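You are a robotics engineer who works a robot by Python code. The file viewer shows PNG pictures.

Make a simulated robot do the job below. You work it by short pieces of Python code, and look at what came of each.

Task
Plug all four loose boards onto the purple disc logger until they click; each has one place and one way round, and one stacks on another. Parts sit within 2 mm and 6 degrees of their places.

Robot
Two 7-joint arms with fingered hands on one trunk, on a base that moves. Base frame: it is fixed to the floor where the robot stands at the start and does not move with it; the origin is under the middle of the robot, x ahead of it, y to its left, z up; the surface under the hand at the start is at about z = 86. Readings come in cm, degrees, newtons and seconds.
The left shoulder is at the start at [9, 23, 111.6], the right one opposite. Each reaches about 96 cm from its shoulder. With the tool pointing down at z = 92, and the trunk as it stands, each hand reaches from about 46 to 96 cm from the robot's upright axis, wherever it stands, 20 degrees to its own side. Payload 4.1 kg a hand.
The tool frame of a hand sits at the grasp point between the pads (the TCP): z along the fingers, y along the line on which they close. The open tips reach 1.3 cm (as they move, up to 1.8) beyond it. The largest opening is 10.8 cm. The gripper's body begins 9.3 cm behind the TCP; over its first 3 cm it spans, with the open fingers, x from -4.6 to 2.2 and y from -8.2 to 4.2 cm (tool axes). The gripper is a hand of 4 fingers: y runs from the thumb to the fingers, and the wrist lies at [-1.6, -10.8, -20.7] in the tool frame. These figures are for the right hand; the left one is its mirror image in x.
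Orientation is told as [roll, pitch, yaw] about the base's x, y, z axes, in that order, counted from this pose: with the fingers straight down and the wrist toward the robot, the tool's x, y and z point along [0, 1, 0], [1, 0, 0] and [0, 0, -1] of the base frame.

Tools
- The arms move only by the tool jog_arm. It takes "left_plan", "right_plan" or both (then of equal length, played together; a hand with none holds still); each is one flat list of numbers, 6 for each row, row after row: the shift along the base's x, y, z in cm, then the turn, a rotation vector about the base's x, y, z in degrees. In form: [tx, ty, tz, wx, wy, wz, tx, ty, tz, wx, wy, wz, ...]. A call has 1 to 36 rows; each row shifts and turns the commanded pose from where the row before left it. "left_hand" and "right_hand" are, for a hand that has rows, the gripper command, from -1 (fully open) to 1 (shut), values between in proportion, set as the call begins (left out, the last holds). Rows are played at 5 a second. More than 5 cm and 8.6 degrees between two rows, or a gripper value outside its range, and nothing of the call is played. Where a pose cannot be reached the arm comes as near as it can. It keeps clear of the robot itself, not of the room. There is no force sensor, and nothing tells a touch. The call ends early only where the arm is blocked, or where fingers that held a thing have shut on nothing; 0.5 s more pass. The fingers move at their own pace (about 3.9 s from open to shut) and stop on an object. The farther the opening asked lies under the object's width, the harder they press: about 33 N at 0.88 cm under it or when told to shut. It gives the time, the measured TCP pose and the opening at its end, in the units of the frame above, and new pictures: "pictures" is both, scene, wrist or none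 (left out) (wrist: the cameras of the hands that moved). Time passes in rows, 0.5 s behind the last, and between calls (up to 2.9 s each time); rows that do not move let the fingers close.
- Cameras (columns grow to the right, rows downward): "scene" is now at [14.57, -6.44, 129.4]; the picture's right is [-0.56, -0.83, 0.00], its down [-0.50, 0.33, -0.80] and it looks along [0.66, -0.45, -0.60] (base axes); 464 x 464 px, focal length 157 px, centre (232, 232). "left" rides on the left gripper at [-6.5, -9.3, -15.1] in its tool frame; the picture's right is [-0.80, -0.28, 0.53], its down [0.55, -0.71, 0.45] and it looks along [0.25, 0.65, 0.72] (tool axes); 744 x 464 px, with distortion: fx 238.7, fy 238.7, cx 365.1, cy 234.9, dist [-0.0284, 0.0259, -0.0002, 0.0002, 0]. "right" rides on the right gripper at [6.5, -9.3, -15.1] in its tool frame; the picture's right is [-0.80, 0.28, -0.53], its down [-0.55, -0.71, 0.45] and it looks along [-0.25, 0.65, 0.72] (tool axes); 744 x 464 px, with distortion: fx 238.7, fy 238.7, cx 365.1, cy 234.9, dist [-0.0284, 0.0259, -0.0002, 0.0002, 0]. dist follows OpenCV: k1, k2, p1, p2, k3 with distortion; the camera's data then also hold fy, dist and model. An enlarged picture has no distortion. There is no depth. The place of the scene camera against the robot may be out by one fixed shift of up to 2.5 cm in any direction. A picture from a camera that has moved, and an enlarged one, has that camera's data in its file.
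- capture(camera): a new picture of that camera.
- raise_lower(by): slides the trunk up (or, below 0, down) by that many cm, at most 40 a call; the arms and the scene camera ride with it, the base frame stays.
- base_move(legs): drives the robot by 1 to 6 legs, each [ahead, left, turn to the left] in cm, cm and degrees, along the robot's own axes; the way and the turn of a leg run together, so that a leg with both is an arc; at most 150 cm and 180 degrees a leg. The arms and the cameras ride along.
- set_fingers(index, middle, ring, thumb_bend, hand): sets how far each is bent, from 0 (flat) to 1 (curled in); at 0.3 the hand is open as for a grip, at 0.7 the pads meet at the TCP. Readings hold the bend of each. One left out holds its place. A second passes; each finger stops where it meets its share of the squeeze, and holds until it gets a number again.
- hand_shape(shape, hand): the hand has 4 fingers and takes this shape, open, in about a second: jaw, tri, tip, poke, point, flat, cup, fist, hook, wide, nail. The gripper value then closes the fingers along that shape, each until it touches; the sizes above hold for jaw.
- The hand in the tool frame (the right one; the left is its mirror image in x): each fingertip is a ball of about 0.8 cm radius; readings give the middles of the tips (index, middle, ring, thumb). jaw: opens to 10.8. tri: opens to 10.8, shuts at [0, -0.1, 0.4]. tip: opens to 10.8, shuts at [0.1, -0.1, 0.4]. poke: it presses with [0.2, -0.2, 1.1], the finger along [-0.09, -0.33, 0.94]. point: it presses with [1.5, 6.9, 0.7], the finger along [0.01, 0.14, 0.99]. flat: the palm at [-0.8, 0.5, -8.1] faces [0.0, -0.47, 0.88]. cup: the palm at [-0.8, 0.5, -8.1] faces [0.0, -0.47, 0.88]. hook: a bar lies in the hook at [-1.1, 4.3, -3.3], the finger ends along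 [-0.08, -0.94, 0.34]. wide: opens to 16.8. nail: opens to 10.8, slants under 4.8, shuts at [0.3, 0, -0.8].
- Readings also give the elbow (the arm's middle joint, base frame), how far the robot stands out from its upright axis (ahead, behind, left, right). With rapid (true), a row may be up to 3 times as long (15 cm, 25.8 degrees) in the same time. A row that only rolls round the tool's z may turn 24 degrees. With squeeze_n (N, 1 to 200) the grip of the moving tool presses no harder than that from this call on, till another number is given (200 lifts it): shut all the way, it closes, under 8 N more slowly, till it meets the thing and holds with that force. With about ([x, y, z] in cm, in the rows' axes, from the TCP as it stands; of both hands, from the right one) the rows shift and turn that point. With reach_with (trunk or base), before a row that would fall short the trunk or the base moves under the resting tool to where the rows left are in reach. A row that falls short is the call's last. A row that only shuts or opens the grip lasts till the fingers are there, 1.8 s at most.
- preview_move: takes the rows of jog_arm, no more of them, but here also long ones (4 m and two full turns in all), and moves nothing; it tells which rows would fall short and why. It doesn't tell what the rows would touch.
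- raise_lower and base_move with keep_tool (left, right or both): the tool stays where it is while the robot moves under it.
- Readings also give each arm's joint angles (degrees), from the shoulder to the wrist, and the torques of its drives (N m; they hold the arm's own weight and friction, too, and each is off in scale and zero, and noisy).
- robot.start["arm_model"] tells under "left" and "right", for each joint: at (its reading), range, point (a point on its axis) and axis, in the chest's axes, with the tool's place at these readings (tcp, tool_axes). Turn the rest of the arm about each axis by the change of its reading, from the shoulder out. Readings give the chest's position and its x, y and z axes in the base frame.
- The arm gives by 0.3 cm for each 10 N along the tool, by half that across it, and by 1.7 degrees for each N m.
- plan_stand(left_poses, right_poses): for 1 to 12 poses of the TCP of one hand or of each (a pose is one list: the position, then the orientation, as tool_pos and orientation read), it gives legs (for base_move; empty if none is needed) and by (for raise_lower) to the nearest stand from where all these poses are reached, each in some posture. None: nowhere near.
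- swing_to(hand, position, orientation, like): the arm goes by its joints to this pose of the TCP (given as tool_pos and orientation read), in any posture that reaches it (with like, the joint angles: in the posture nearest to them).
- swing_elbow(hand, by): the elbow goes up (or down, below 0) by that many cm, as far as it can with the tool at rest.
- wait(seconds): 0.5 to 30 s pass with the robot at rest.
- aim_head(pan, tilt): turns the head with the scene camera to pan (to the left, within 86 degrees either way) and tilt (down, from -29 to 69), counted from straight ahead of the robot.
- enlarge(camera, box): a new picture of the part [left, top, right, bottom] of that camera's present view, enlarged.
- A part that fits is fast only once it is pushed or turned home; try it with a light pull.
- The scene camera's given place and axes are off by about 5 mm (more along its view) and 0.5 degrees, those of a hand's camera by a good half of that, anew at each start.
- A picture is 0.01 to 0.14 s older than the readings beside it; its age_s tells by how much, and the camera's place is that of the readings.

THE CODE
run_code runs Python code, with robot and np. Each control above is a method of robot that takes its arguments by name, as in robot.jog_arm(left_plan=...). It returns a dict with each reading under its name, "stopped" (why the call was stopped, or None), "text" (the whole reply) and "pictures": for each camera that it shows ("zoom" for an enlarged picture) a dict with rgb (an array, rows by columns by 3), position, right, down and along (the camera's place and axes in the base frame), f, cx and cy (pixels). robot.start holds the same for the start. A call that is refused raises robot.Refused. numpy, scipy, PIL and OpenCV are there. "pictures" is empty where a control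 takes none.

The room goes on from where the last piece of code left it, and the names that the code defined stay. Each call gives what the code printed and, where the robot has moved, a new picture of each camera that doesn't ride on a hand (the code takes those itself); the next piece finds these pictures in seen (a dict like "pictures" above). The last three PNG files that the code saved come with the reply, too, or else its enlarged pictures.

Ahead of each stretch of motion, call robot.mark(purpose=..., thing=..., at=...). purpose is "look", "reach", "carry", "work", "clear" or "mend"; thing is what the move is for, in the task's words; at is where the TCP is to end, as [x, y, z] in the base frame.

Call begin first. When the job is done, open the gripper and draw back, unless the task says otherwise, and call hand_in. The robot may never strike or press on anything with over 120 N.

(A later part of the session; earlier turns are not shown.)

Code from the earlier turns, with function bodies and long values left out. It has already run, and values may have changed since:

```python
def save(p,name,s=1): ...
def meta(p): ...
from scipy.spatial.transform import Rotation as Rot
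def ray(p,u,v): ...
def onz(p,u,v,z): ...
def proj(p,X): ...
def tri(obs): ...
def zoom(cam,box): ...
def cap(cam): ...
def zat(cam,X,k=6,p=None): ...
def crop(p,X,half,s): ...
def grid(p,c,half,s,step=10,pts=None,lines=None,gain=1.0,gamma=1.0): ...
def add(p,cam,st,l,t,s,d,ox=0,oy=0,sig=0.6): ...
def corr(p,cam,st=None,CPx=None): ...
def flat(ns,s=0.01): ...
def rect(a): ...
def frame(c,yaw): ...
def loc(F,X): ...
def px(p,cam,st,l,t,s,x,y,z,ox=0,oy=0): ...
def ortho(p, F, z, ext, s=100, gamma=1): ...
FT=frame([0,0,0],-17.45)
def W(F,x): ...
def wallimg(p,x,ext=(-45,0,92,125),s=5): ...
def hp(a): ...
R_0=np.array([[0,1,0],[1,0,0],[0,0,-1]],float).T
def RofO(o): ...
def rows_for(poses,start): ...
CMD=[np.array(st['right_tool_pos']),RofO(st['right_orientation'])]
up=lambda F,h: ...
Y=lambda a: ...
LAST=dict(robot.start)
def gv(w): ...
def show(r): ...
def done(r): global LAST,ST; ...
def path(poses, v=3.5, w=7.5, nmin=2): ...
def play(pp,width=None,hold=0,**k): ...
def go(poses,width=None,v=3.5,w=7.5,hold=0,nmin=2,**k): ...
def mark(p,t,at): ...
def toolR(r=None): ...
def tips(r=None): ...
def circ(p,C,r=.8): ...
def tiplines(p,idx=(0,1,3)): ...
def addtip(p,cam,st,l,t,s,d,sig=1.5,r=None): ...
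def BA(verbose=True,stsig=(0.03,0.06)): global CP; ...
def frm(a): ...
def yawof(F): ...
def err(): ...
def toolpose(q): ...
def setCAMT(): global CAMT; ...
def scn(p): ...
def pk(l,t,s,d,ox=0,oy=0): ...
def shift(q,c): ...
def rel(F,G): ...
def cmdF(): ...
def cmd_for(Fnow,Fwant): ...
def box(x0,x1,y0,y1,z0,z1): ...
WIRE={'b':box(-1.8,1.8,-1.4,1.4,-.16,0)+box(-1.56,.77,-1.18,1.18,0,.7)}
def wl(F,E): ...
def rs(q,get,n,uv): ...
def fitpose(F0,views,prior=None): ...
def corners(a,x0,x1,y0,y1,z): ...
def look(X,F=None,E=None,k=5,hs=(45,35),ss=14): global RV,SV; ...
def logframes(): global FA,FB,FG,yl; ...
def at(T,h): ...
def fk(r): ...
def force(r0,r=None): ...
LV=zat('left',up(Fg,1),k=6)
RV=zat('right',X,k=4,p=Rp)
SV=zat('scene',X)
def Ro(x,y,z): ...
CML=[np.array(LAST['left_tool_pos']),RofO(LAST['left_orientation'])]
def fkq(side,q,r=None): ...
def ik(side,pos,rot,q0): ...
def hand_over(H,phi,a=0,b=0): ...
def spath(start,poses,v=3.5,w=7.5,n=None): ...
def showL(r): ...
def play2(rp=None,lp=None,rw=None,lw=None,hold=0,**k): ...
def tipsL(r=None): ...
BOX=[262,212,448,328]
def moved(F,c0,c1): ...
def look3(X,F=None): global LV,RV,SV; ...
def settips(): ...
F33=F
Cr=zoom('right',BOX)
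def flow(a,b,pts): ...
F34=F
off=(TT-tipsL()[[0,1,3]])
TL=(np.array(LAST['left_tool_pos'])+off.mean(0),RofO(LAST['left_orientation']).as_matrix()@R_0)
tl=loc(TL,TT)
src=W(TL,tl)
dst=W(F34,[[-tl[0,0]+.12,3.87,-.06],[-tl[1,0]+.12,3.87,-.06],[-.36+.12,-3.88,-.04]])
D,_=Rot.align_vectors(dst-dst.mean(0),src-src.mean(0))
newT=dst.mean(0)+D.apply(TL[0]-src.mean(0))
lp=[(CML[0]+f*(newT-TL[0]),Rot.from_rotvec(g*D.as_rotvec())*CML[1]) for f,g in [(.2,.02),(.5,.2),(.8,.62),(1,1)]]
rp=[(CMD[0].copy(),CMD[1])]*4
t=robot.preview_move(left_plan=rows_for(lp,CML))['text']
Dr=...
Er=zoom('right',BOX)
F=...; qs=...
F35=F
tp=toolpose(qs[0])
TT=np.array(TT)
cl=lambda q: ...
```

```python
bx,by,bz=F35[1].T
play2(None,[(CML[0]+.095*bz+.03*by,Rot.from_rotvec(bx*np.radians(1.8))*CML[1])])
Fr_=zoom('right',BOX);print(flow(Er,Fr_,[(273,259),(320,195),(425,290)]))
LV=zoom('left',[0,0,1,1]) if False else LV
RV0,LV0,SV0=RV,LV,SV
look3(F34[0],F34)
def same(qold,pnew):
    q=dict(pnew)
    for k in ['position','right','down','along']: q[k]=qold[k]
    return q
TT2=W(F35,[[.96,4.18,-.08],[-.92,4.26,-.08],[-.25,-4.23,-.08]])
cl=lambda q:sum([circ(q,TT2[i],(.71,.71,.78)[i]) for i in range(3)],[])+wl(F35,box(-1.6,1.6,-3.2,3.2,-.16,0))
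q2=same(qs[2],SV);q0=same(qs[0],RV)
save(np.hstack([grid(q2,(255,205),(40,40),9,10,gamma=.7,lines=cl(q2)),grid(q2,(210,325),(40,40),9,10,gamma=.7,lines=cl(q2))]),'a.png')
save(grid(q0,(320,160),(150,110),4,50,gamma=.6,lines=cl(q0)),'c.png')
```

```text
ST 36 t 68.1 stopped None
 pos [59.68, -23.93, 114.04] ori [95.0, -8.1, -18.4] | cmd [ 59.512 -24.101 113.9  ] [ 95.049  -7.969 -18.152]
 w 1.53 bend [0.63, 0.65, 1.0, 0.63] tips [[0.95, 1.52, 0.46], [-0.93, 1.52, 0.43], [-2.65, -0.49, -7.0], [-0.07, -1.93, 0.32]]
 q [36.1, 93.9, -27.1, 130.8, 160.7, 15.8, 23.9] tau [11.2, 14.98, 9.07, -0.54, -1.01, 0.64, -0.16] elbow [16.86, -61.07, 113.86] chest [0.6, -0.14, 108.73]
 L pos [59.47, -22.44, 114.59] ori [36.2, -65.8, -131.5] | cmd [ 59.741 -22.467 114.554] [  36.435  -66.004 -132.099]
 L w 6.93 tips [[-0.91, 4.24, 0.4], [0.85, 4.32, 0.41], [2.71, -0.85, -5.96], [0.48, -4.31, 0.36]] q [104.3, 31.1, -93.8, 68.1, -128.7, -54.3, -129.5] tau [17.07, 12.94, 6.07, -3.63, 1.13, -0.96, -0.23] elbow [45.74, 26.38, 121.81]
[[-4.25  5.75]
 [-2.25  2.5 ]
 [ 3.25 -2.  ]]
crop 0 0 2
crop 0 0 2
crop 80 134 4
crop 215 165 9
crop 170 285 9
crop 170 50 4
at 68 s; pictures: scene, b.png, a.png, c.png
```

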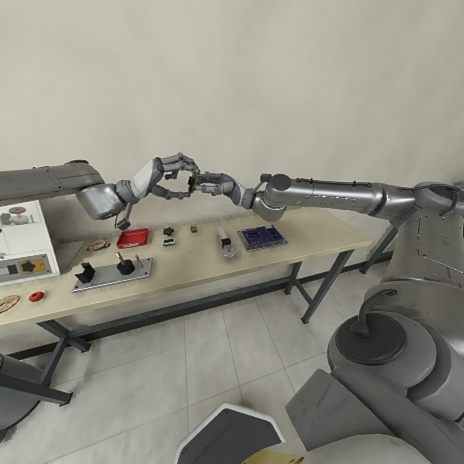

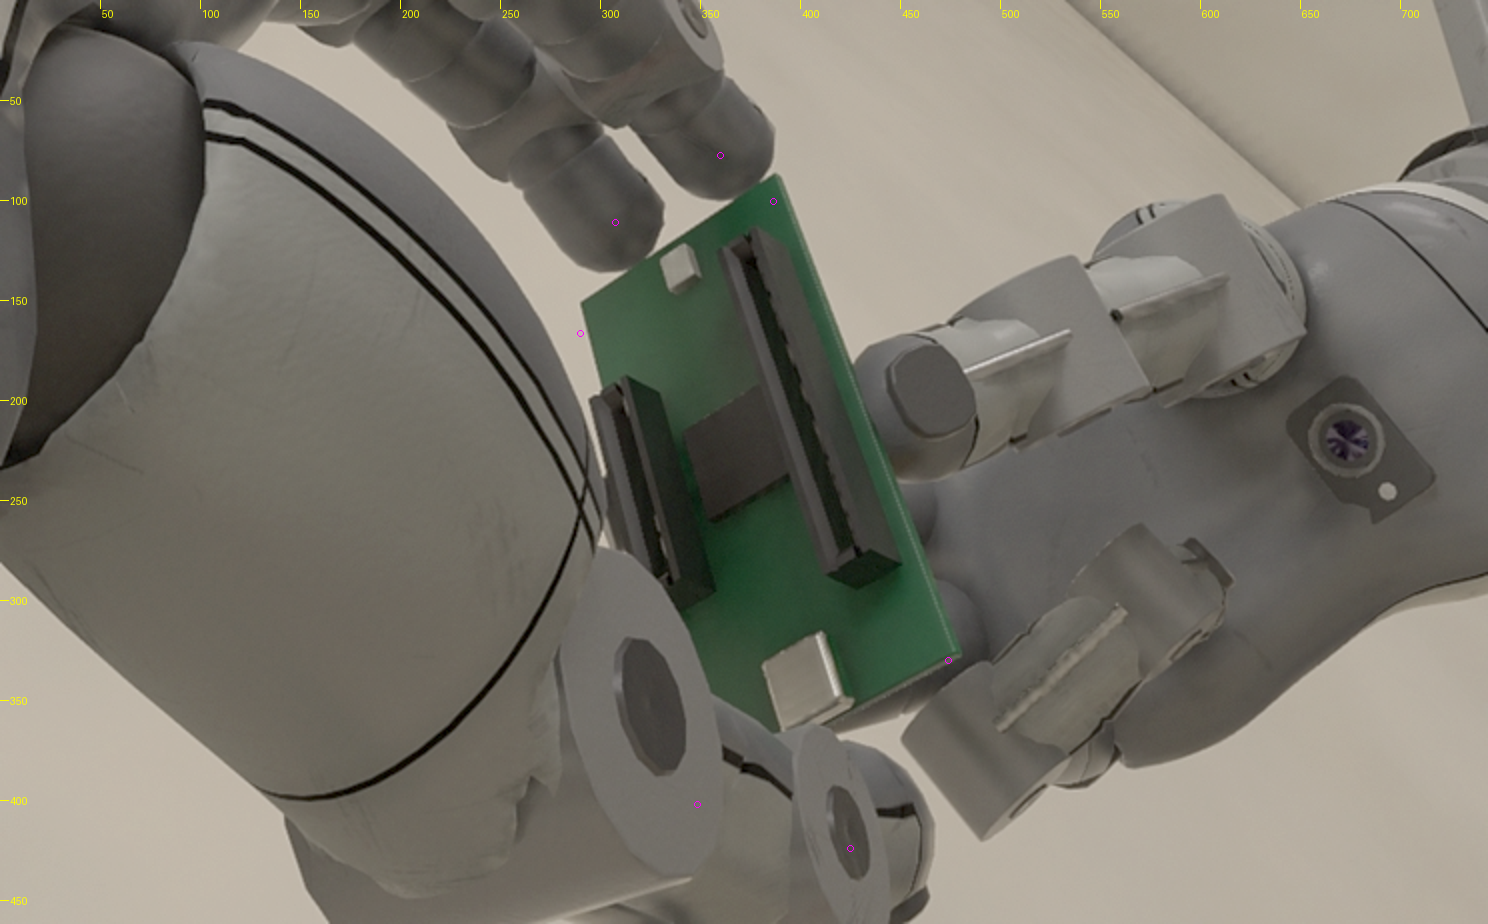

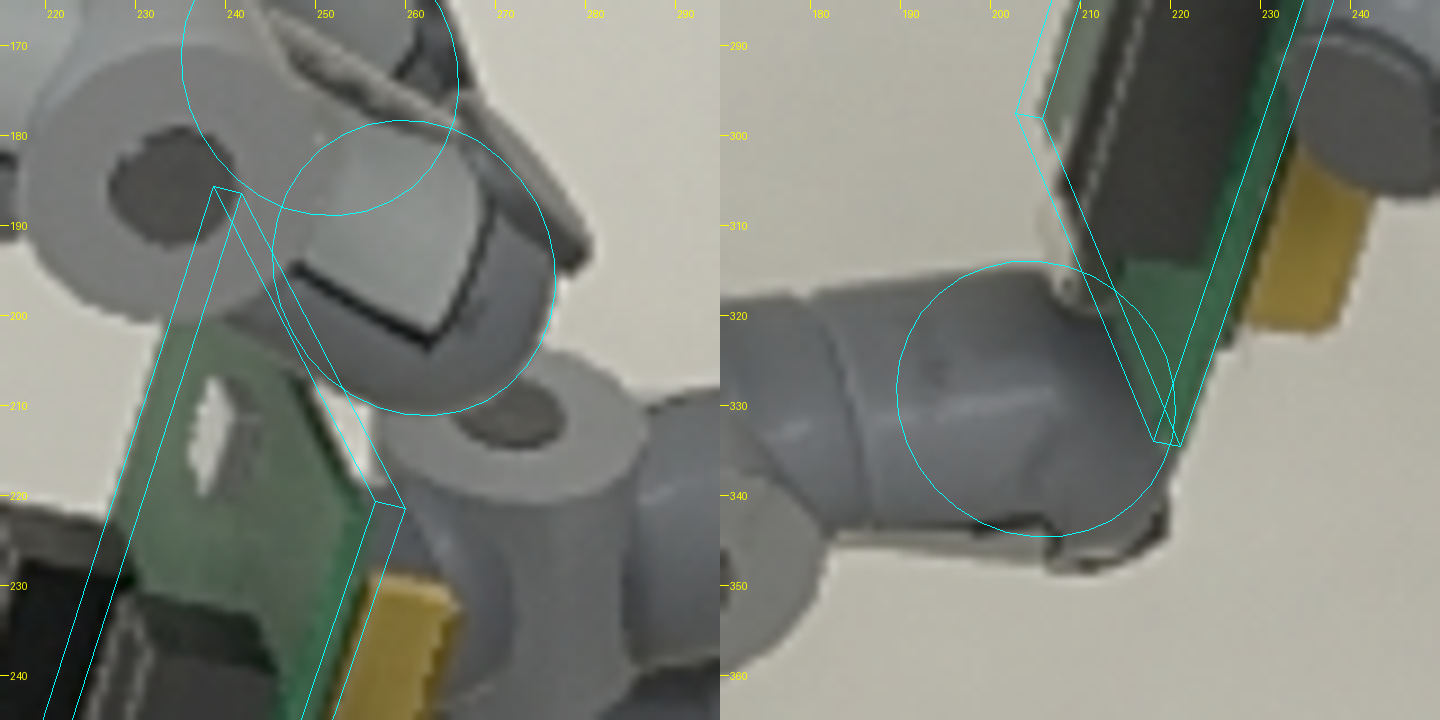

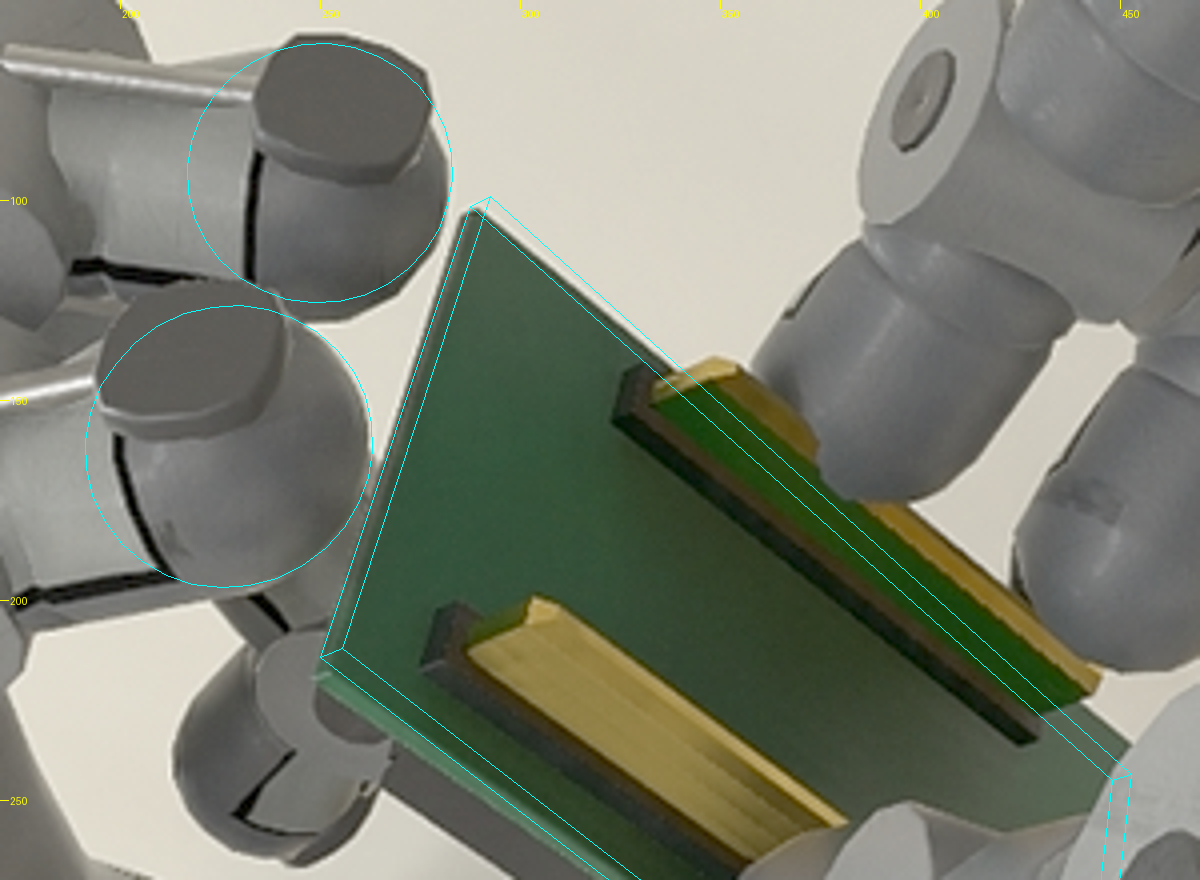

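```python
Gr=zoom('right',BOX);print(flow(Fr_,Gr,[(269,265),(318,197),(428,288)]))
play2(None,[(CML[0]+.0*bz,Rot.from_rotvec(bx*np.radians(2.0))*CML[1])],lw=0,hold=1,squeeze_n=6)
Hr=zoom('right',BOX);print(flow(Gr,Hr,[(269,265),(318,197),(428,288)]))
look3(F34[0],F34)
```

```text
[[0. 0.]
 [0. 0.]
 [0. 0.]]
ST 37 t 69.0 stopped None
 pos [59.63, -23.97, 114.04] ori [95.0, -8.1, -18.4] | cmd [ 59.512 -24.101 113.9  ] [ 95.049  -7.969 -18.152]
 w 1.73 bend [0.63, 0.65, 1.0, 0.62] tips [[1.0, 1.57, 0.49], [-0.93, 1.52, 0.43], [-2.75, -0.64, -6.87], [-0.07, -1.93, 0.32]]
 q [36.0, 93.9, -27.1, 130.8, 160.6, 15.8, 23.9] tau [11.9, 15.36, 9.11, -0.91, -0.82, 0.54, -0.11] elbow [16.65, -60.91, 113.57] chest [0.57, -0.16, 108.73]
 L pos [59.62, -22.45, 114.61] ori [38.8, -67.7, -135.0] | cmd [ 59.741 -22.467 114.554] [  39.23   -67.6   -135.158]
 L w 6.13 tips [[-0.92, 3.64, 0.44], [0.88, 3.83, 0.46], [2.61, -0.7, -6.15], [0.34, -3.91, 0.29]] q [102.9, 30.4, -92.8, 66.9, -128.5, -56.1, -129.8] tau [16.73, 14.5, 5.49, -3.42, 1.08, -1.14, -0.13] elbow [46.05, 26.29, 120.87]
[[ 0.5  -2.25]
 [ 0.   -1.25]
 [ 0.5  -0.5 ]]
crop 0 0 2
crop 0 0 2
crop 80 134 4
at 69 s; pictures: scene, a.png, b.png, c.png
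```

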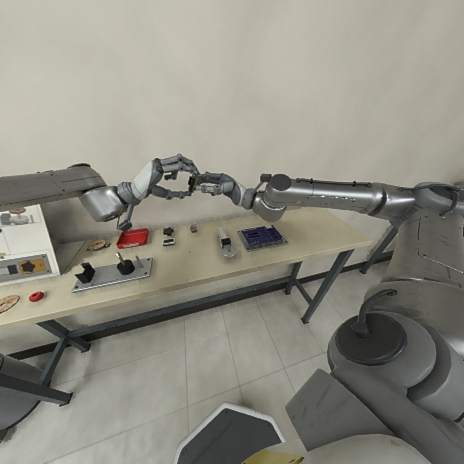

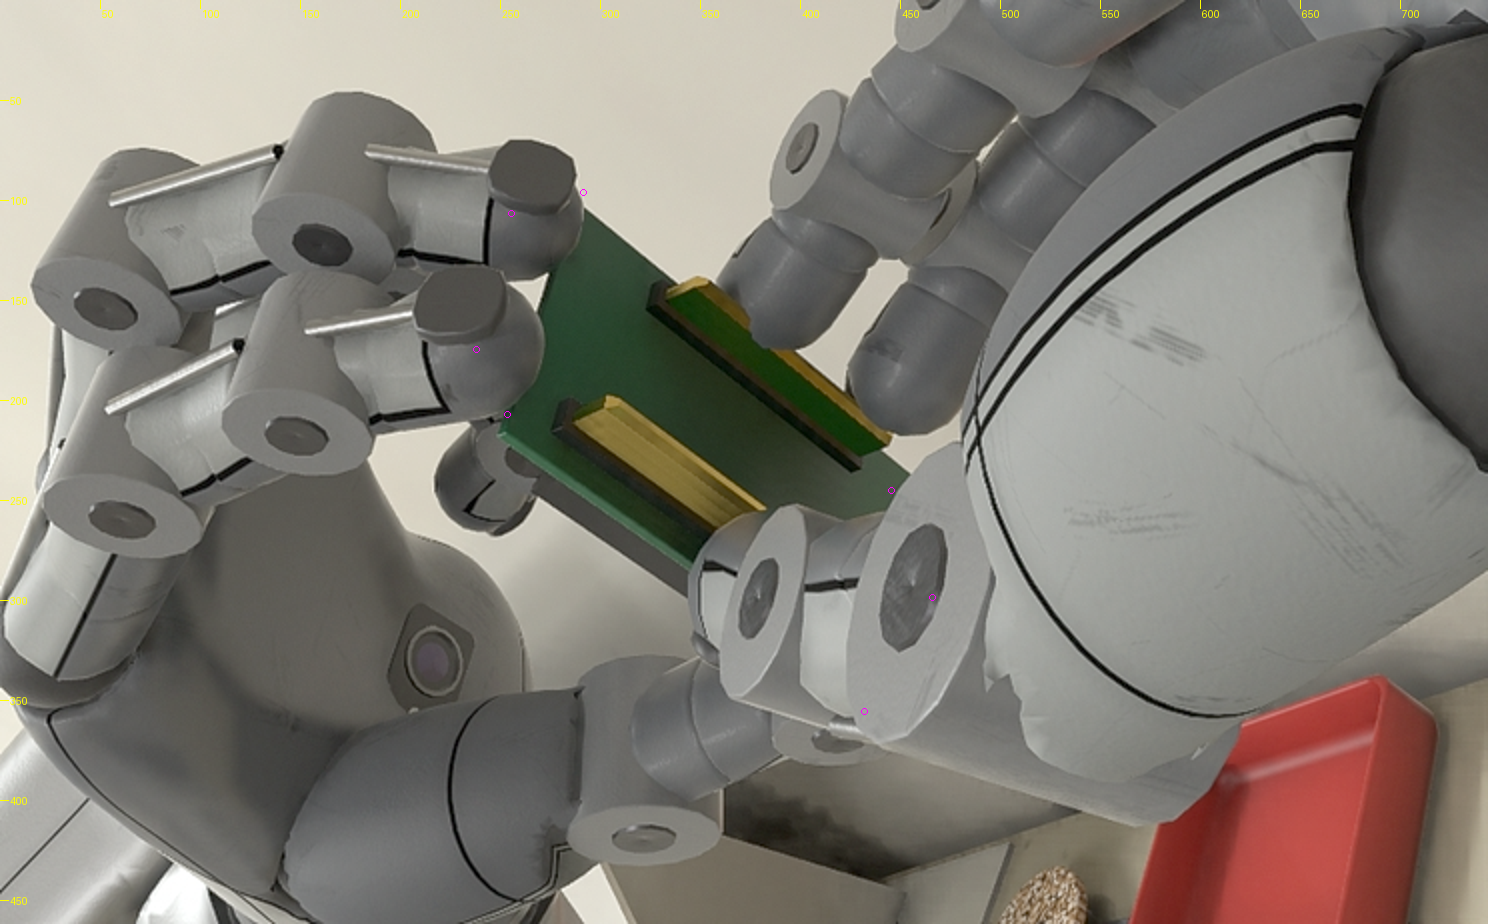

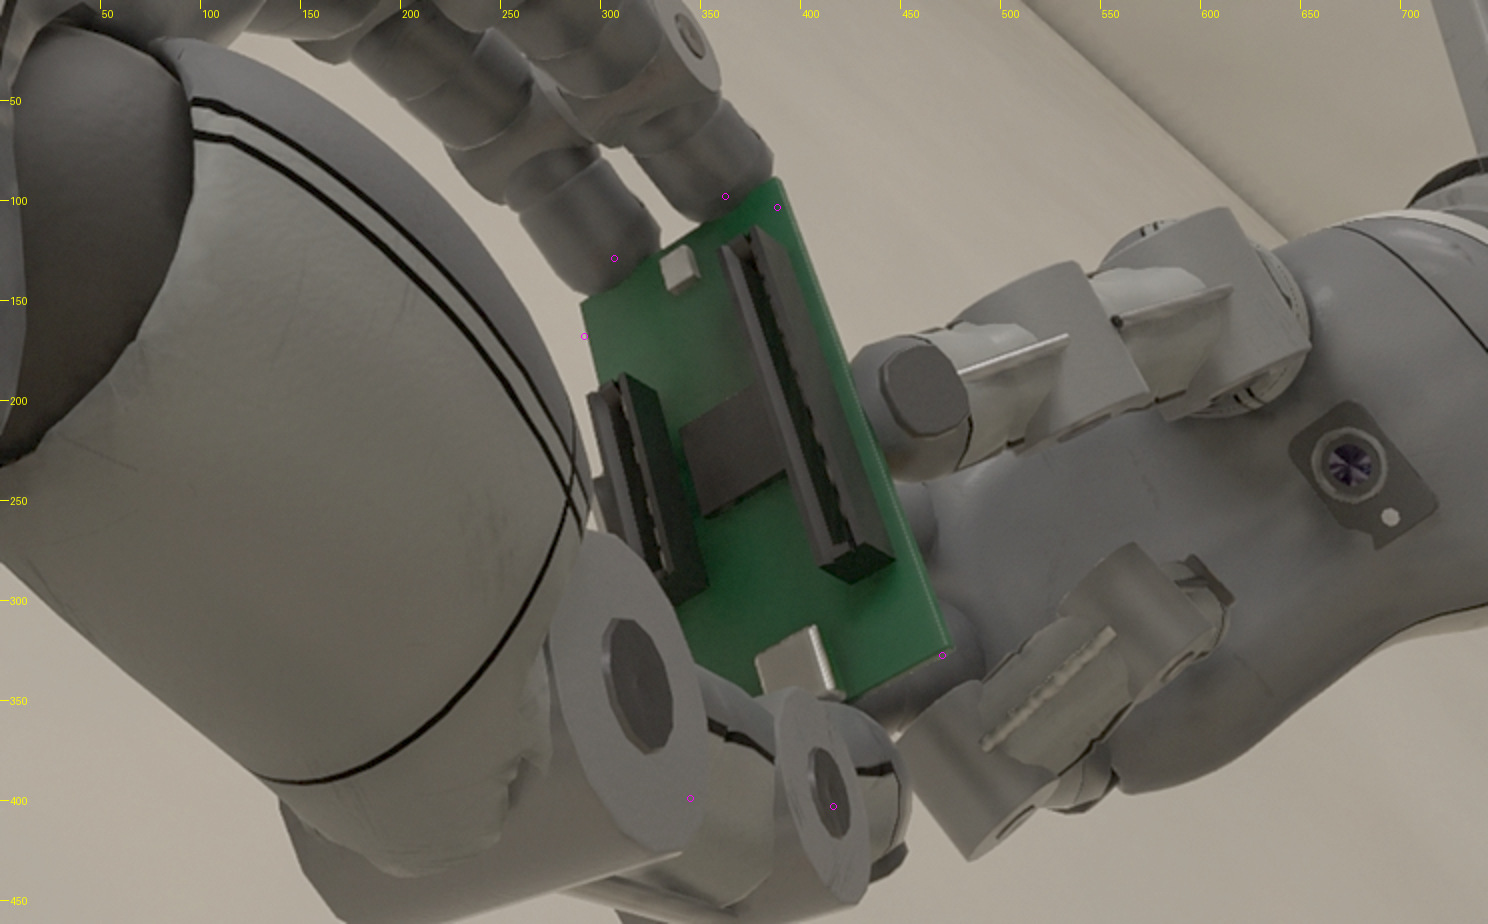

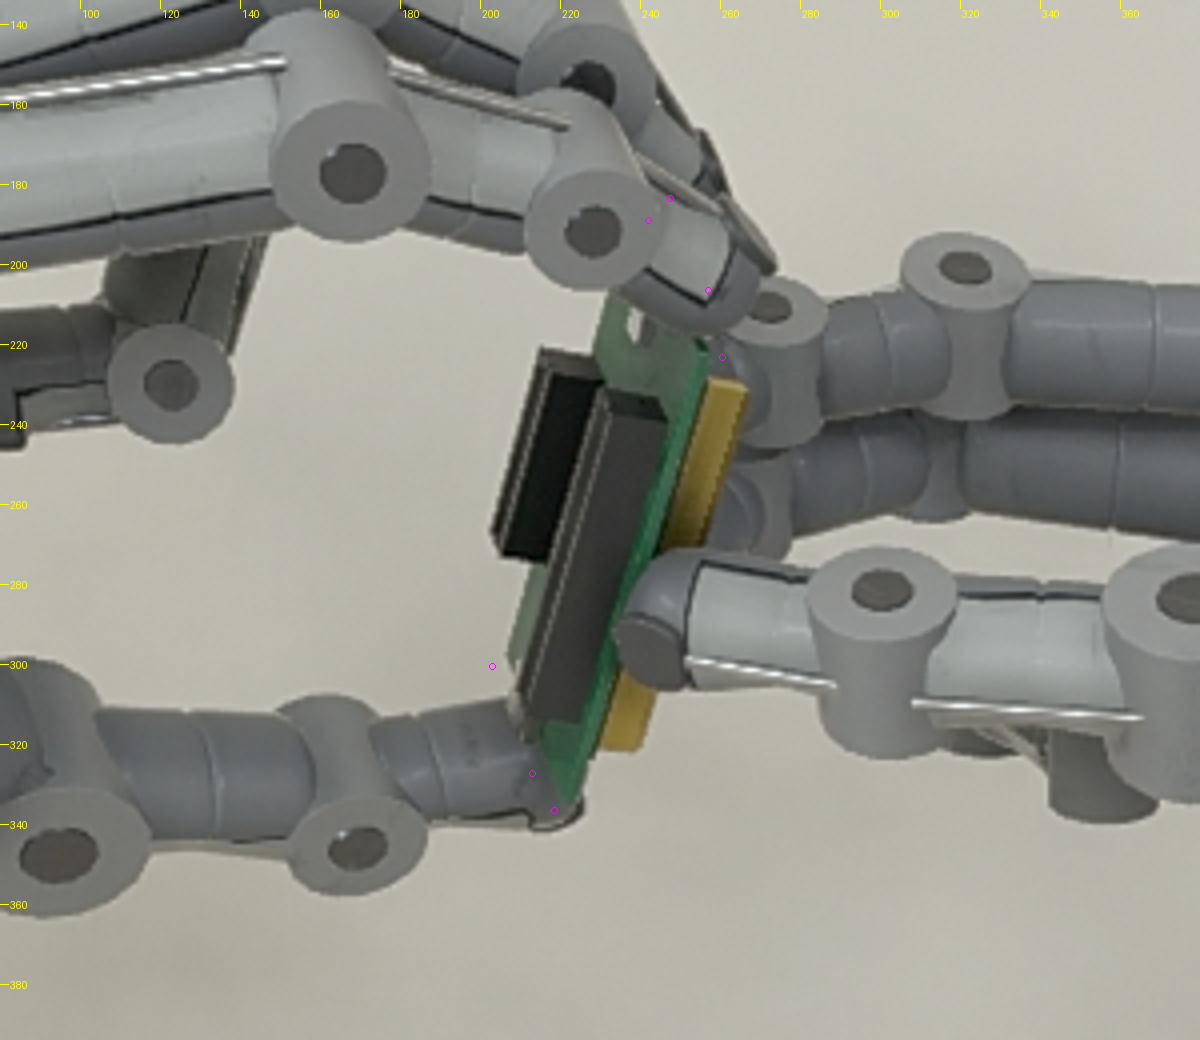

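```python
F,qs=fitpose(F35,[(corr(RV,'right'),pk(0,0,2,{'guNL-guNR':(590,214),'guFL':(502,432),'gbSNL':(704,276),'gbLNL':(610,396),'gbSNR':(893,436)}),{},1,(.08,.12)),
 (corr(LV,'left'),pk(0,0,2,dict(gNL=(580,302),gFL=(775,177),gFR=(948,647),gsSFL=(625,372),gsSNL=(587,397),gsLNL=(719,248),gsLNR=(819,566),gsLFL=(756,225))),{},1,(.3,.4)),
 (corr(SV,'scene',0),pk(80,134,4,dict(guFR=(573,805),gNR=(507,659),gsSNR=(489,532),gsSNL=(540,346),gbLFR=(639,753),gbLFL=(749,386))),{},.7,(.2,.15))])
F37=F;print(rel(F35,F));TT=[]
for n,ob in dict(Li=[(0,473,351),(1,717,167),(2,704,281)],Lm=[(0,517,215),(1,605,240)],Lt=[(1,833,780),(2,521,760)]).items():
    X,e=tri([(qs[k],x/2,y/2) if k<2 else (qs[k],80+x/4,134+y/4) for k,x,y in ob]);print(n,loc(F,X),np.round(e,2));TT.append(X)
print(loc(F,tipsL()))
def cmdL_for(Fnow,Fwant):
    D=Fwant[1]@Fnow[1].T
    return Fwant[0]+D@(CML[0]+EL-Fnow[0])-EL,Rot.from_matrix(D)*CML[1]
EL=np.array([-.16,.02,.1])
Fset=frame(W(FT,[63,0,87.0]),-17.45-180+15)
c=cmdL_for(F37,at(Fset,.8));print(c[0],c[1].as_euler('xyz',degrees=True))
tz=CMD[1].as_matrix()@R_0[:,2]
r1=(CMD[0]-3*tz,CMD[1])
lp=spath(CML,[(c[0]+[0,0,3],c[1]),c],v=2.6,w=7.5)
rp=spath(r1,[(W(FT,[62,-22,100]),RofO(Y(15)))],n=len(lp));print(len(lp),np.degrees((rp[-1][1]*r1[1].inv()).magnitude()))
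print(robot.preview_move(right_plan=rows_for([r1]+rp,CMD),left_plan=rows_for([tuple(CML)]+lp,CML))['text'])
```

```text
{'guNL-guNR': [0.4], 'guFL': [1.1, 0.4], 'gbSNL': [-2.1, -0.4], 'gbLNL': [-0.5, -0.5], 'gbSNR': [0.7, 0.8]} {}
{'gNL': [0.9, 1.1], 'gFL': [0.8, -0.4], 'gFR': [0.9, -0.6], 'gsSFL': [-0.3, -0.4], 'gsSNL': [0.2, -1.1], 'gsLNL': [-1.5, 0.9], 'gsLNR': [-0.2, 0.8], 'gsLFL': [-0.9, -0.1]} {}
{'guFR': [0.7, -0.1], 'gNR': [0.0, -0.8], 'gsSNR': [-0.3, 0.1], 'gsSNL': [-0.4, -0.6], 'gbLFR': [-0.3, 0.4], 'gbLFL': [0.3, 1.1]} {}
sd [0.115 0.106 0.084 0.311 0.293 0.402] cams [-0.006 -0.008  0.028  0.002 -0.007  0.008  0.2   -0.021 -0.099  0.155
  0.508 -0.03  -0.044  0.061 -0.136  0.035 -0.004  0.025]
(array([-0.031, -0.036, -0.008]), array([ 2.464, -1.   , -0.722]))
Li [ 0.919  3.794 -0.032] [0.02 0.1  0.1 ]
Lm [-0.999  3.859  0.017] [0.03 0.03]
Lt [-0.114 -3.819 -0.014] [0.03 0.03]
[[ 0.959  3.81  -0.174]
 [-0.844  3.959 -0.141]
 [-2.295 -0.784  6.386]
 [-0.13  -3.768 -0.197]]
[ 60.094 -19.095  87.905] [  1.798  -1.523 -91.296]
13 95.1957002545677
right hand would fall short: row 6, 7, 8, 9 (row 6: joint 3 at its end (1 is at the shoulder); short by 1.9 cm and 9.0 degrees; another posture of the arm reaches the last pose; with reach_with the robot looks for a place from which the rows are in reach)
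left fingertips at the last pose, as now bent (base frame): [[58.9, -22.7, 87.7], [60.7, -22.9, 87.7], [62.4, -18.2, 94.3], [60.4, -15.2, 87.6]]
right fingertips at the last pose, as now bent (base frame): [[54.3, -38.6, 99.6], [54.1, -40.5, 99.7], [51.9, -42.2, 107.0], [50.7, -39.5, 99.8]]
at 69 s; pictures: scene
```

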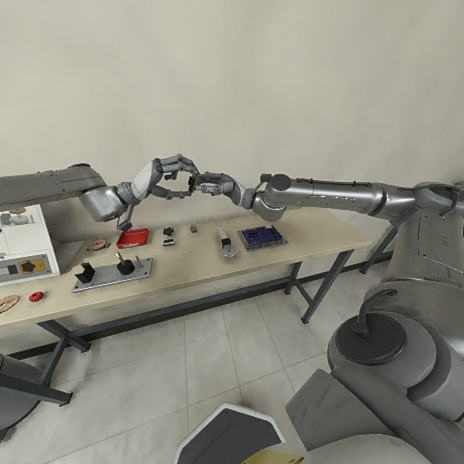

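```python
ok=False
for Tp,yw in (([67,-16,101],20),([68,-16,103],35),([69,-18,104],20),([66,-14,106],40)):
    rp=spath(r1,[(W(FT,Tp),RofO(Y(yw)))],n=15);lp=spath(CML,[(c[0]+[0,0,3],c[1]),c],v=2.6,w=7.5,n=15)
    t=robot.preview_move(right_plan=rows_for([r1]+rp,CMD),left_plan=rows_for([tuple(CML)]+lp,CML))['text'];print(Tp,yw,t[:120])
    mx=max(np.linalg.norm(np.array(rows_for(a,b)).reshape(-1,6)[:,3:],axis=1).max() for a,b in((rp,r1),(lp,CML)));print(mx)
    if t.startswith('every') and mx<8.6: ok=True;break
if ok:
    BOXL=[296,212,482,328];A=zoom('left',BOXL)
    mark('mend','green board',c[0])
    play2([(CMD[0]-d*tz,CMD[1]) for d in (0,.1,.6,1.7,3)],None,rw=4.4)
    B=zoom('left',BOXL)
    print(LAST['left_width'])
    if not LAST['stopped'] and abs(LAST['left_width']-6.1)<.3:
        play2(rp,lp)
    C=zoom('left',BOXL)
    save(np.hstack([grid(p,(400,250),(130,200),1.9,50,gamma=.65) for p in (A,B,C)]),'a.png')
    SV=zat('scene',up(Fset,1));save(grid(corr(SV,'scene',0),up(Fset,1),(100,50),7,10,gamma=.7),'b.png')
```

```text
[67, -16, 101] 20 right hand would fall short: row 7, 8, 9 (row 7: joint 3 at its end (1 is at the shoulder); short by 0.5 cm and 3.0 degr
7.1323811492978795
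[68, -16, 103] 35 every row is in reach
left fingertips at the last pose, as now bent (base frame): [[58.9, -22.7, 87.7], [60.7, -22.9, 87
7.3036315438953805
ST 38 t 71.5 stopped None
 pos [58.62, -26.9, 113.77] ori [94.9, -8.0, -18.4] | cmd [ 58.615 -26.952 113.638] [ 95.049  -7.969 -18.152]
 w 4.43 bend [0.54, 0.54, 0.95, 0.54] tips [[0.89, 3.06, 0.41], [-0.92, 2.87, 0.35], [-2.72, -0.76, -5.99], [-0.29, -3.0, 0.34]]
 q [26.1, 97.8, -21.2, 132.4, 142.9, 16.3, 41.9] tau [10.79, 15.96, 8.57, -0.65, -1.05, 1.03, -0.19] elbow [13.95, -61.37, 114.87] chest [0.56, -0.17, 108.65]
 L pos [59.63, -22.45, 114.62] ori [38.8, -68.0, -134.9] | cmd [ 59.741 -22.467 114.554] [  39.23   -67.6   -135.158]
 L w 5.97 tips [[-0.93, 3.71, 0.45], [0.88, 3.83, 0.46], [2.73, -0.44, -7.12], [0.34, -3.91, 0.29]] q [102.9, 30.4, -92.7, 66.8, -128.5, -56.1, -129.7] tau [17.49, 14.41, 5.55, -4.06, 1.07, -1.0, -0.22] elbow [46.2, 26.11, 120.92]
5.97
ST 39 t 75.4 stopped None
 pos [60.12, -35.6, 103.25] ori [0.0, -0.1, 17.6] | cmd [ 60.073 -35.655 103.   ] [-0.    0.   17.55]
 w 4.43 bend [0.54, 0.54, 0.95, 0.54] tips [[0.89, 3.06, 0.41], [-0.92, 2.87, 0.35], [-2.72, -0.76, -5.99], [-0.25, -2.93, 0.34]]
 q [64.8, 90.1, -46.4, 122.1, 85.0, -66.1, 35.4] tau [14.72, 9.75, 9.08, -1.7, -1.35, 0.63, -0.09] elbow [22.03, -58.62, 116.97] chest [0.57, -0.24, 108.67]
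 L pos [59.76, -19.05, 88.04] ori [1.7, -1.3, -91.2] | cmd [ 60.094 -19.095  87.905] [  1.798  -1.523 -91.296]
 L w 5.97 tips [[-0.93, 3.71, 0.45], [0.88, 3.83, 0.46], [2.73, -0.44, -7.12], [0.34, -3.91, 0.29]] q [127.3, 8.1, -130.1, 72.0, -156.4, -31.7, -78.4] tau [14.76, 21.67, 0.84, -7.3, -0.8, 0.03, -0.37] elbow [39.35, 8.56, 129.68]
crop 270 50 1.9
crop 270 50 1.9
crop 270 50 1.9
crop 129 206 7
at 75 s; pictures: scene, a.png, b.png
```

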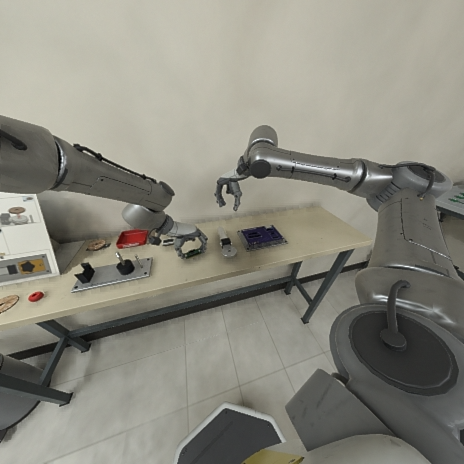

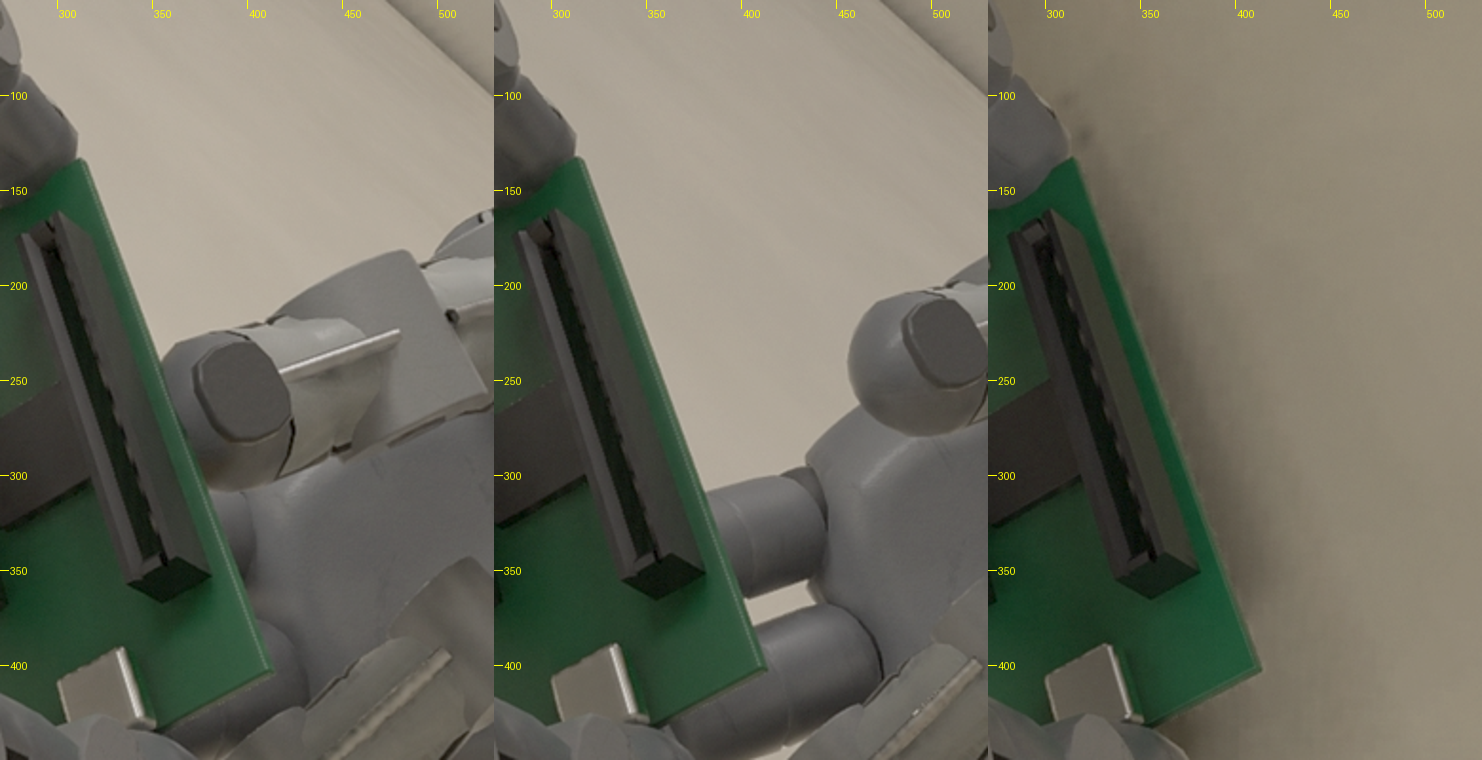

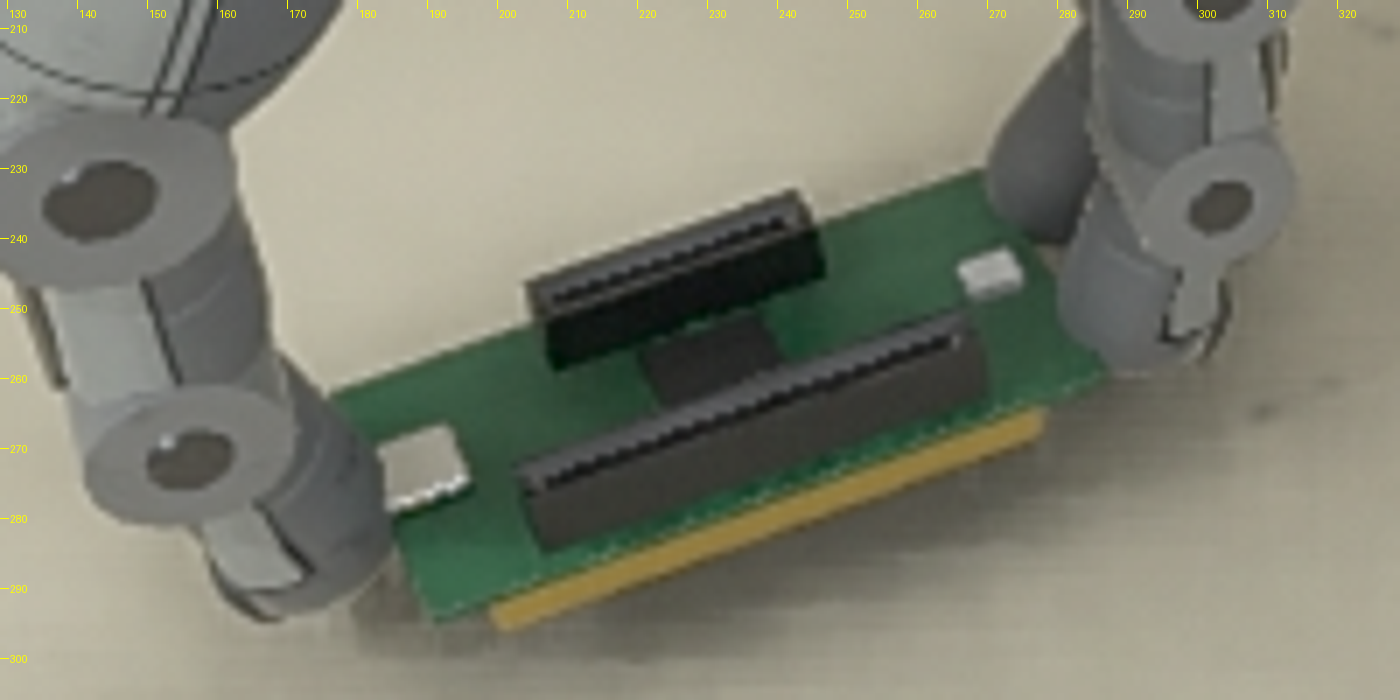

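```python
p=CML[0].copy()
play2(None,[(p-[0,0,d],CML[1]) for d in (.3,.55,.7)])
mark('clear','green board',W(FT,[59,18,110]))
p=CML[0].copy()
play2(None,[(p,CML[1])],lw=7.8,hold=1)
lp=spath(CML,[(p+[0,0,4],CML[1]),(W(FT,[59,18,110]),RofO(Y(-60)))],v=2.8)
SV=zat('scene',up(Fset,1));RV=zat('right',Fset[0],k=6)
save(grid(corr(SV,'scene',0),up(Fset,1),(100,50),7,10,gamma=.7,lines=wl(Fset,WIRE['g'][:12])),'b.png')
save(grid(corr(RV,'right'),(372,231),(372,231),2,50,gamma=.7,lines=wl(Fset,WIRE['g'][:12])),'a.png')
```

```text
ST 40 t 76.2 stopped None
 pos [60.1, -35.61, 103.22] ori [0.1, 0.0, 17.6] | cmd [ 60.073 -35.655 103.   ] [-0.    0.   17.55]
 w 4.43 bend [0.54, 0.54, 0.95, 0.54] tips [[0.89, 3.06, 0.41], [-0.92, 2.87, 0.35], [-2.72, -0.76, -5.99], [-0.25, -2.93, 0.34]]
 q [64.7, 90.2, -46.4, 122.2, 85.1, -66.0, 35.4] tau [14.34, 11.06, 9.26, -1.52, -1.31, 0.69, -0.14] elbow [22.03, -58.62, 116.97] chest [0.59, -0.23, 108.66]
 L pos [59.98, -18.94, 87.44] ori [1.7, -1.5, -91.2] | cmd [ 60.094 -19.095  87.205] [  1.798  -1.523 -91.296]
 L w 5.97 tips [[-0.93, 3.71, 0.45], [0.88, 3.83, 0.46], [2.73, -0.44, -7.12], [0.34, -3.91, 0.29]] q [126.6, 7.9, -130.1, 71.7, -156.5, -31.4, -78.8] tau [14.96, 20.79, 0.21, -7.52, -0.75, 0.01, -0.32] elbow [39.88, 8.52, 129.02]
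ST 41 t 78.0 stopped None
 pos [60.09, -35.6, 103.23] ori [0.1, 0.0, 17.6] | cmd [ 60.073 -35.655 103.   ] [-0.    0.   17.55]
 w 4.43 bend [0.54, 0.54, 0.95, 0.54] tips [[0.89, 3.06, 0.41], [-0.92, 2.87, 0.35], [-2.72, -0.76, -5.99], [-0.25, -2.93, 0.34]]
 q [64.7, 90.2, -46.4, 122.2, 85.1, -66.0, 35.4] tau [14.39, 10.4, 8.41, -1.11, -1.37, 0.7, -0.07] elbow [22.03, -58.62, 116.97] chest [0.58, -0.22, 108.66]
 L pos [59.96, -18.94, 87.46] ori [1.7, -1.5, -91.2] | cmd [ 60.094 -19.095  87.205] [  1.798  -1.523 -91.296]
 L w 7.82 tips [[-0.97, 4.66, 0.48], [0.86, 4.77, 0.41], [2.69, -0.79, -6.01], [0.49, -4.7, 0.25]] q [126.6, 7.9, -130.1, 71.8, -156.5, -31.4, -78.8] tau [15.24, 20.51, 0.52, -7.56, -0.72, -0.12, -0.27] elbow [39.88, 8.52, 129.02]
crop 129 206 7
crop 0 0 2
at 78 s; pictures: scene, b.png, a.png
```

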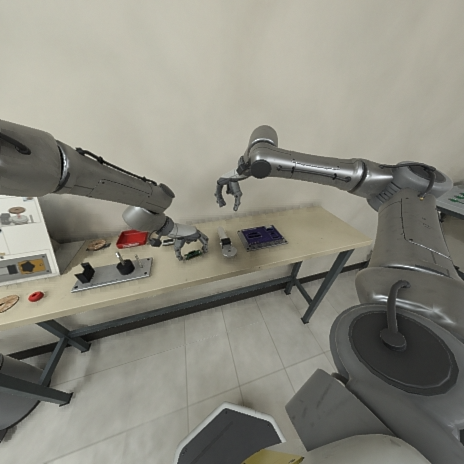

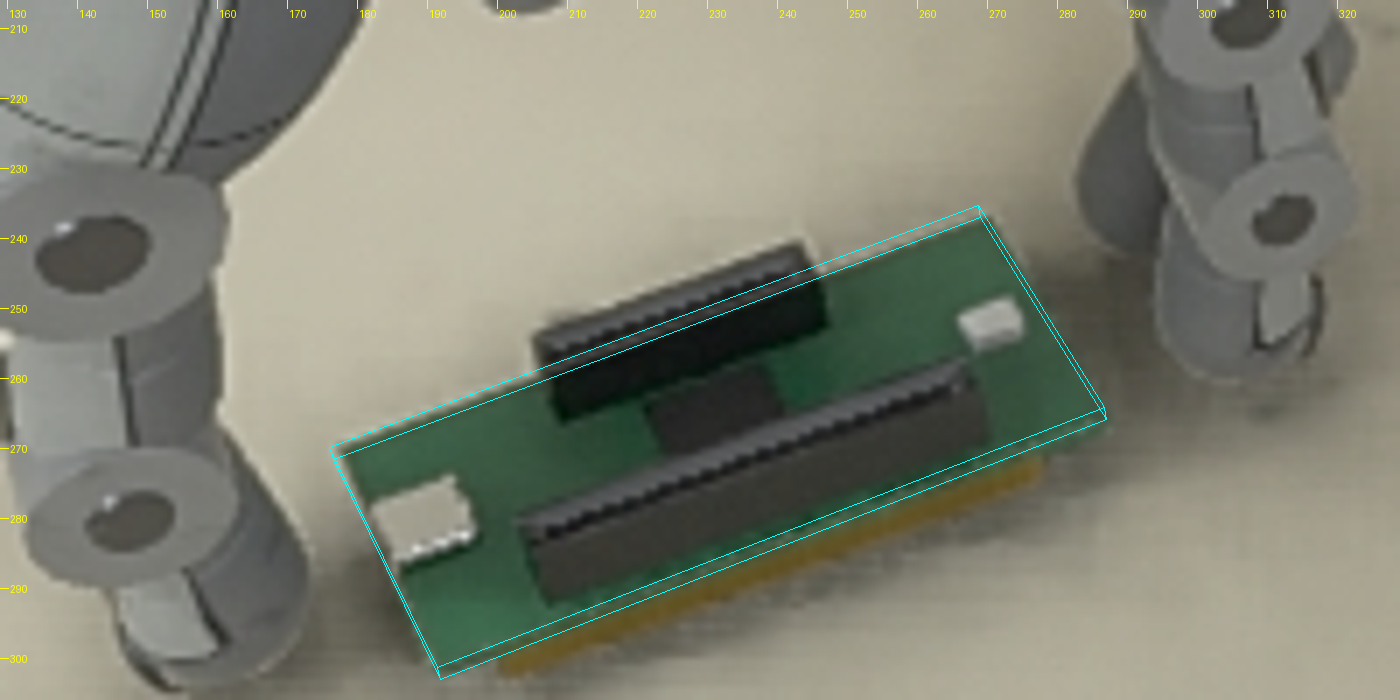

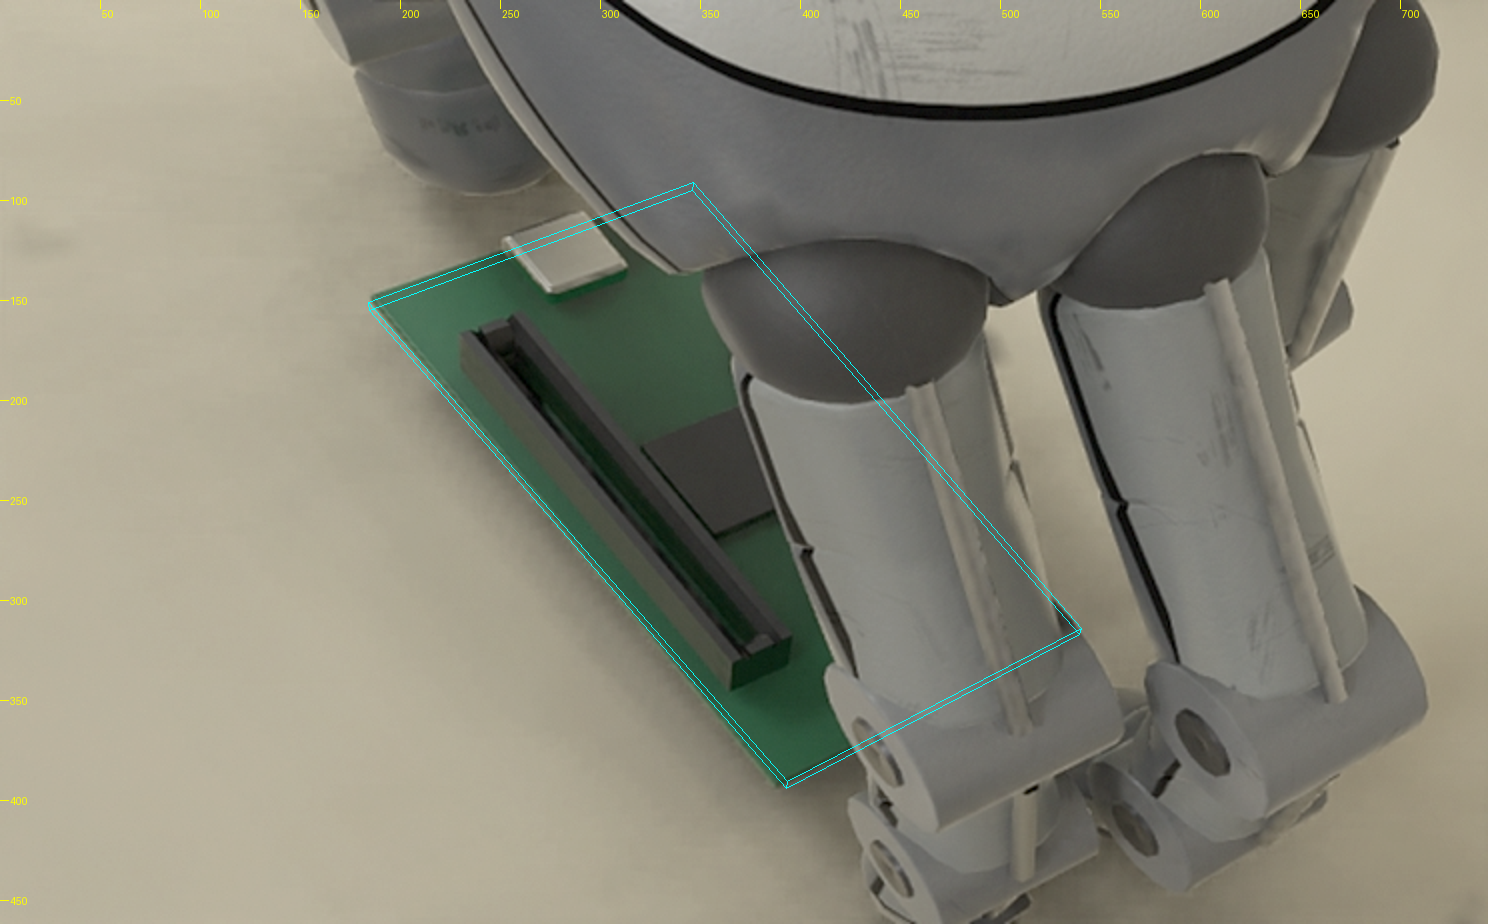

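```python
Fg2=frame(W(Fset,[.02,-.03,0]),yawof(Fset)-.3)
hov=(up(Fg2,3.3)-np.array([-.1,0,.18]),RofO([0,0,yawof(Fg2)+180-360 if yawof(Fg2)>0 else yawof(Fg2)+180]))
lp=spath(CML,[(p+[0,0,4],CML[1]),(W(FT,[57,21,112]),RofO(Y(-55)))],v=3.2,n=14)
rp=[tuple(CMD)]*4+spath(CMD,[(hov[0]+[0,0,3],hov[1]),hov],n=12);lp=lp+[lp[-1]]*2
t=robot.preview_move(right_plan=rows_for(rp,CMD),left_plan=rows_for(lp,CML))['text'];print(t[:300])
if t.startswith('every'):
    mark('reach','green board',up(Fg2,.9))
    play2(rp,lp,rw=4.3)
    RV=zat('right',Fg2[0],k=4);save(grid(corr(RV,'right'),(372,231),(372,231),2,50,gamma=.7,lines=wl(Fg2,WIRE['g'][:12:3])),'a.png')
```

```text
every row is in reach
left fingertips at the last pose, as now bent (base frame): [[60.9, -1.8, 111.7], [62.7, -1.2, 111.8], [62.8, 4.6, 118.2], [59.5, 7.6, 111.9]]
right fingertips at the last pose, as now bent (base frame): [[63.3, -18.1, 89.8], [63.1, -19.9, 89.8], [59.3, -21.5, 96.2], [57.2, -18
ST 42 t 81.5 stopped None
 pos [60.28, -18.79, 90.26] ori [0.1, 0.1, -2.6] | cmd [ 60.182 -18.861  90.12 ] [ 0.    0.   -2.75]
 w 4.43 bend [0.55, 0.54, 0.95, 0.53] tips [[0.96, 2.88, 0.38], [-0.92, 2.87, 0.35], [-2.72, -0.76, -5.99], [-0.33, -3.06, 0.28]]
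 q [64.3, 62.6, -61.6, 131.8, 48.4, -87.6, 84.1] tau [17.61, 8.68, 8.79, 1.3, -1.67, 0.24, -0.2] elbow [35.61, -51.14, 106.64] chest [0.46, -0.24, 108.61]
 L pos [60.5, 2.93, 112.15] ori [-0.1, -0.2, -72.3] | cmd [ 60.674   2.941 112.   ] [  0.     0.   -72.45]
 L w 7.82 tips [[-0.97, 4.66, 0.48], [0.86, 4.77, 0.41], [2.71, -0.66, -6.05], [0.49, -4.7, 0.25]] q [151.6, 33.8, -147.1, 86.5, -157.0, -47.5, -65.4] tau [11.76, 9.6, -0.29, -8.55, -0.96, 0.03, -0.24] elbow [27.84, 22.67, 145.4]
crop 0 0 2
at 81 s; pictures: scene, a.png
```

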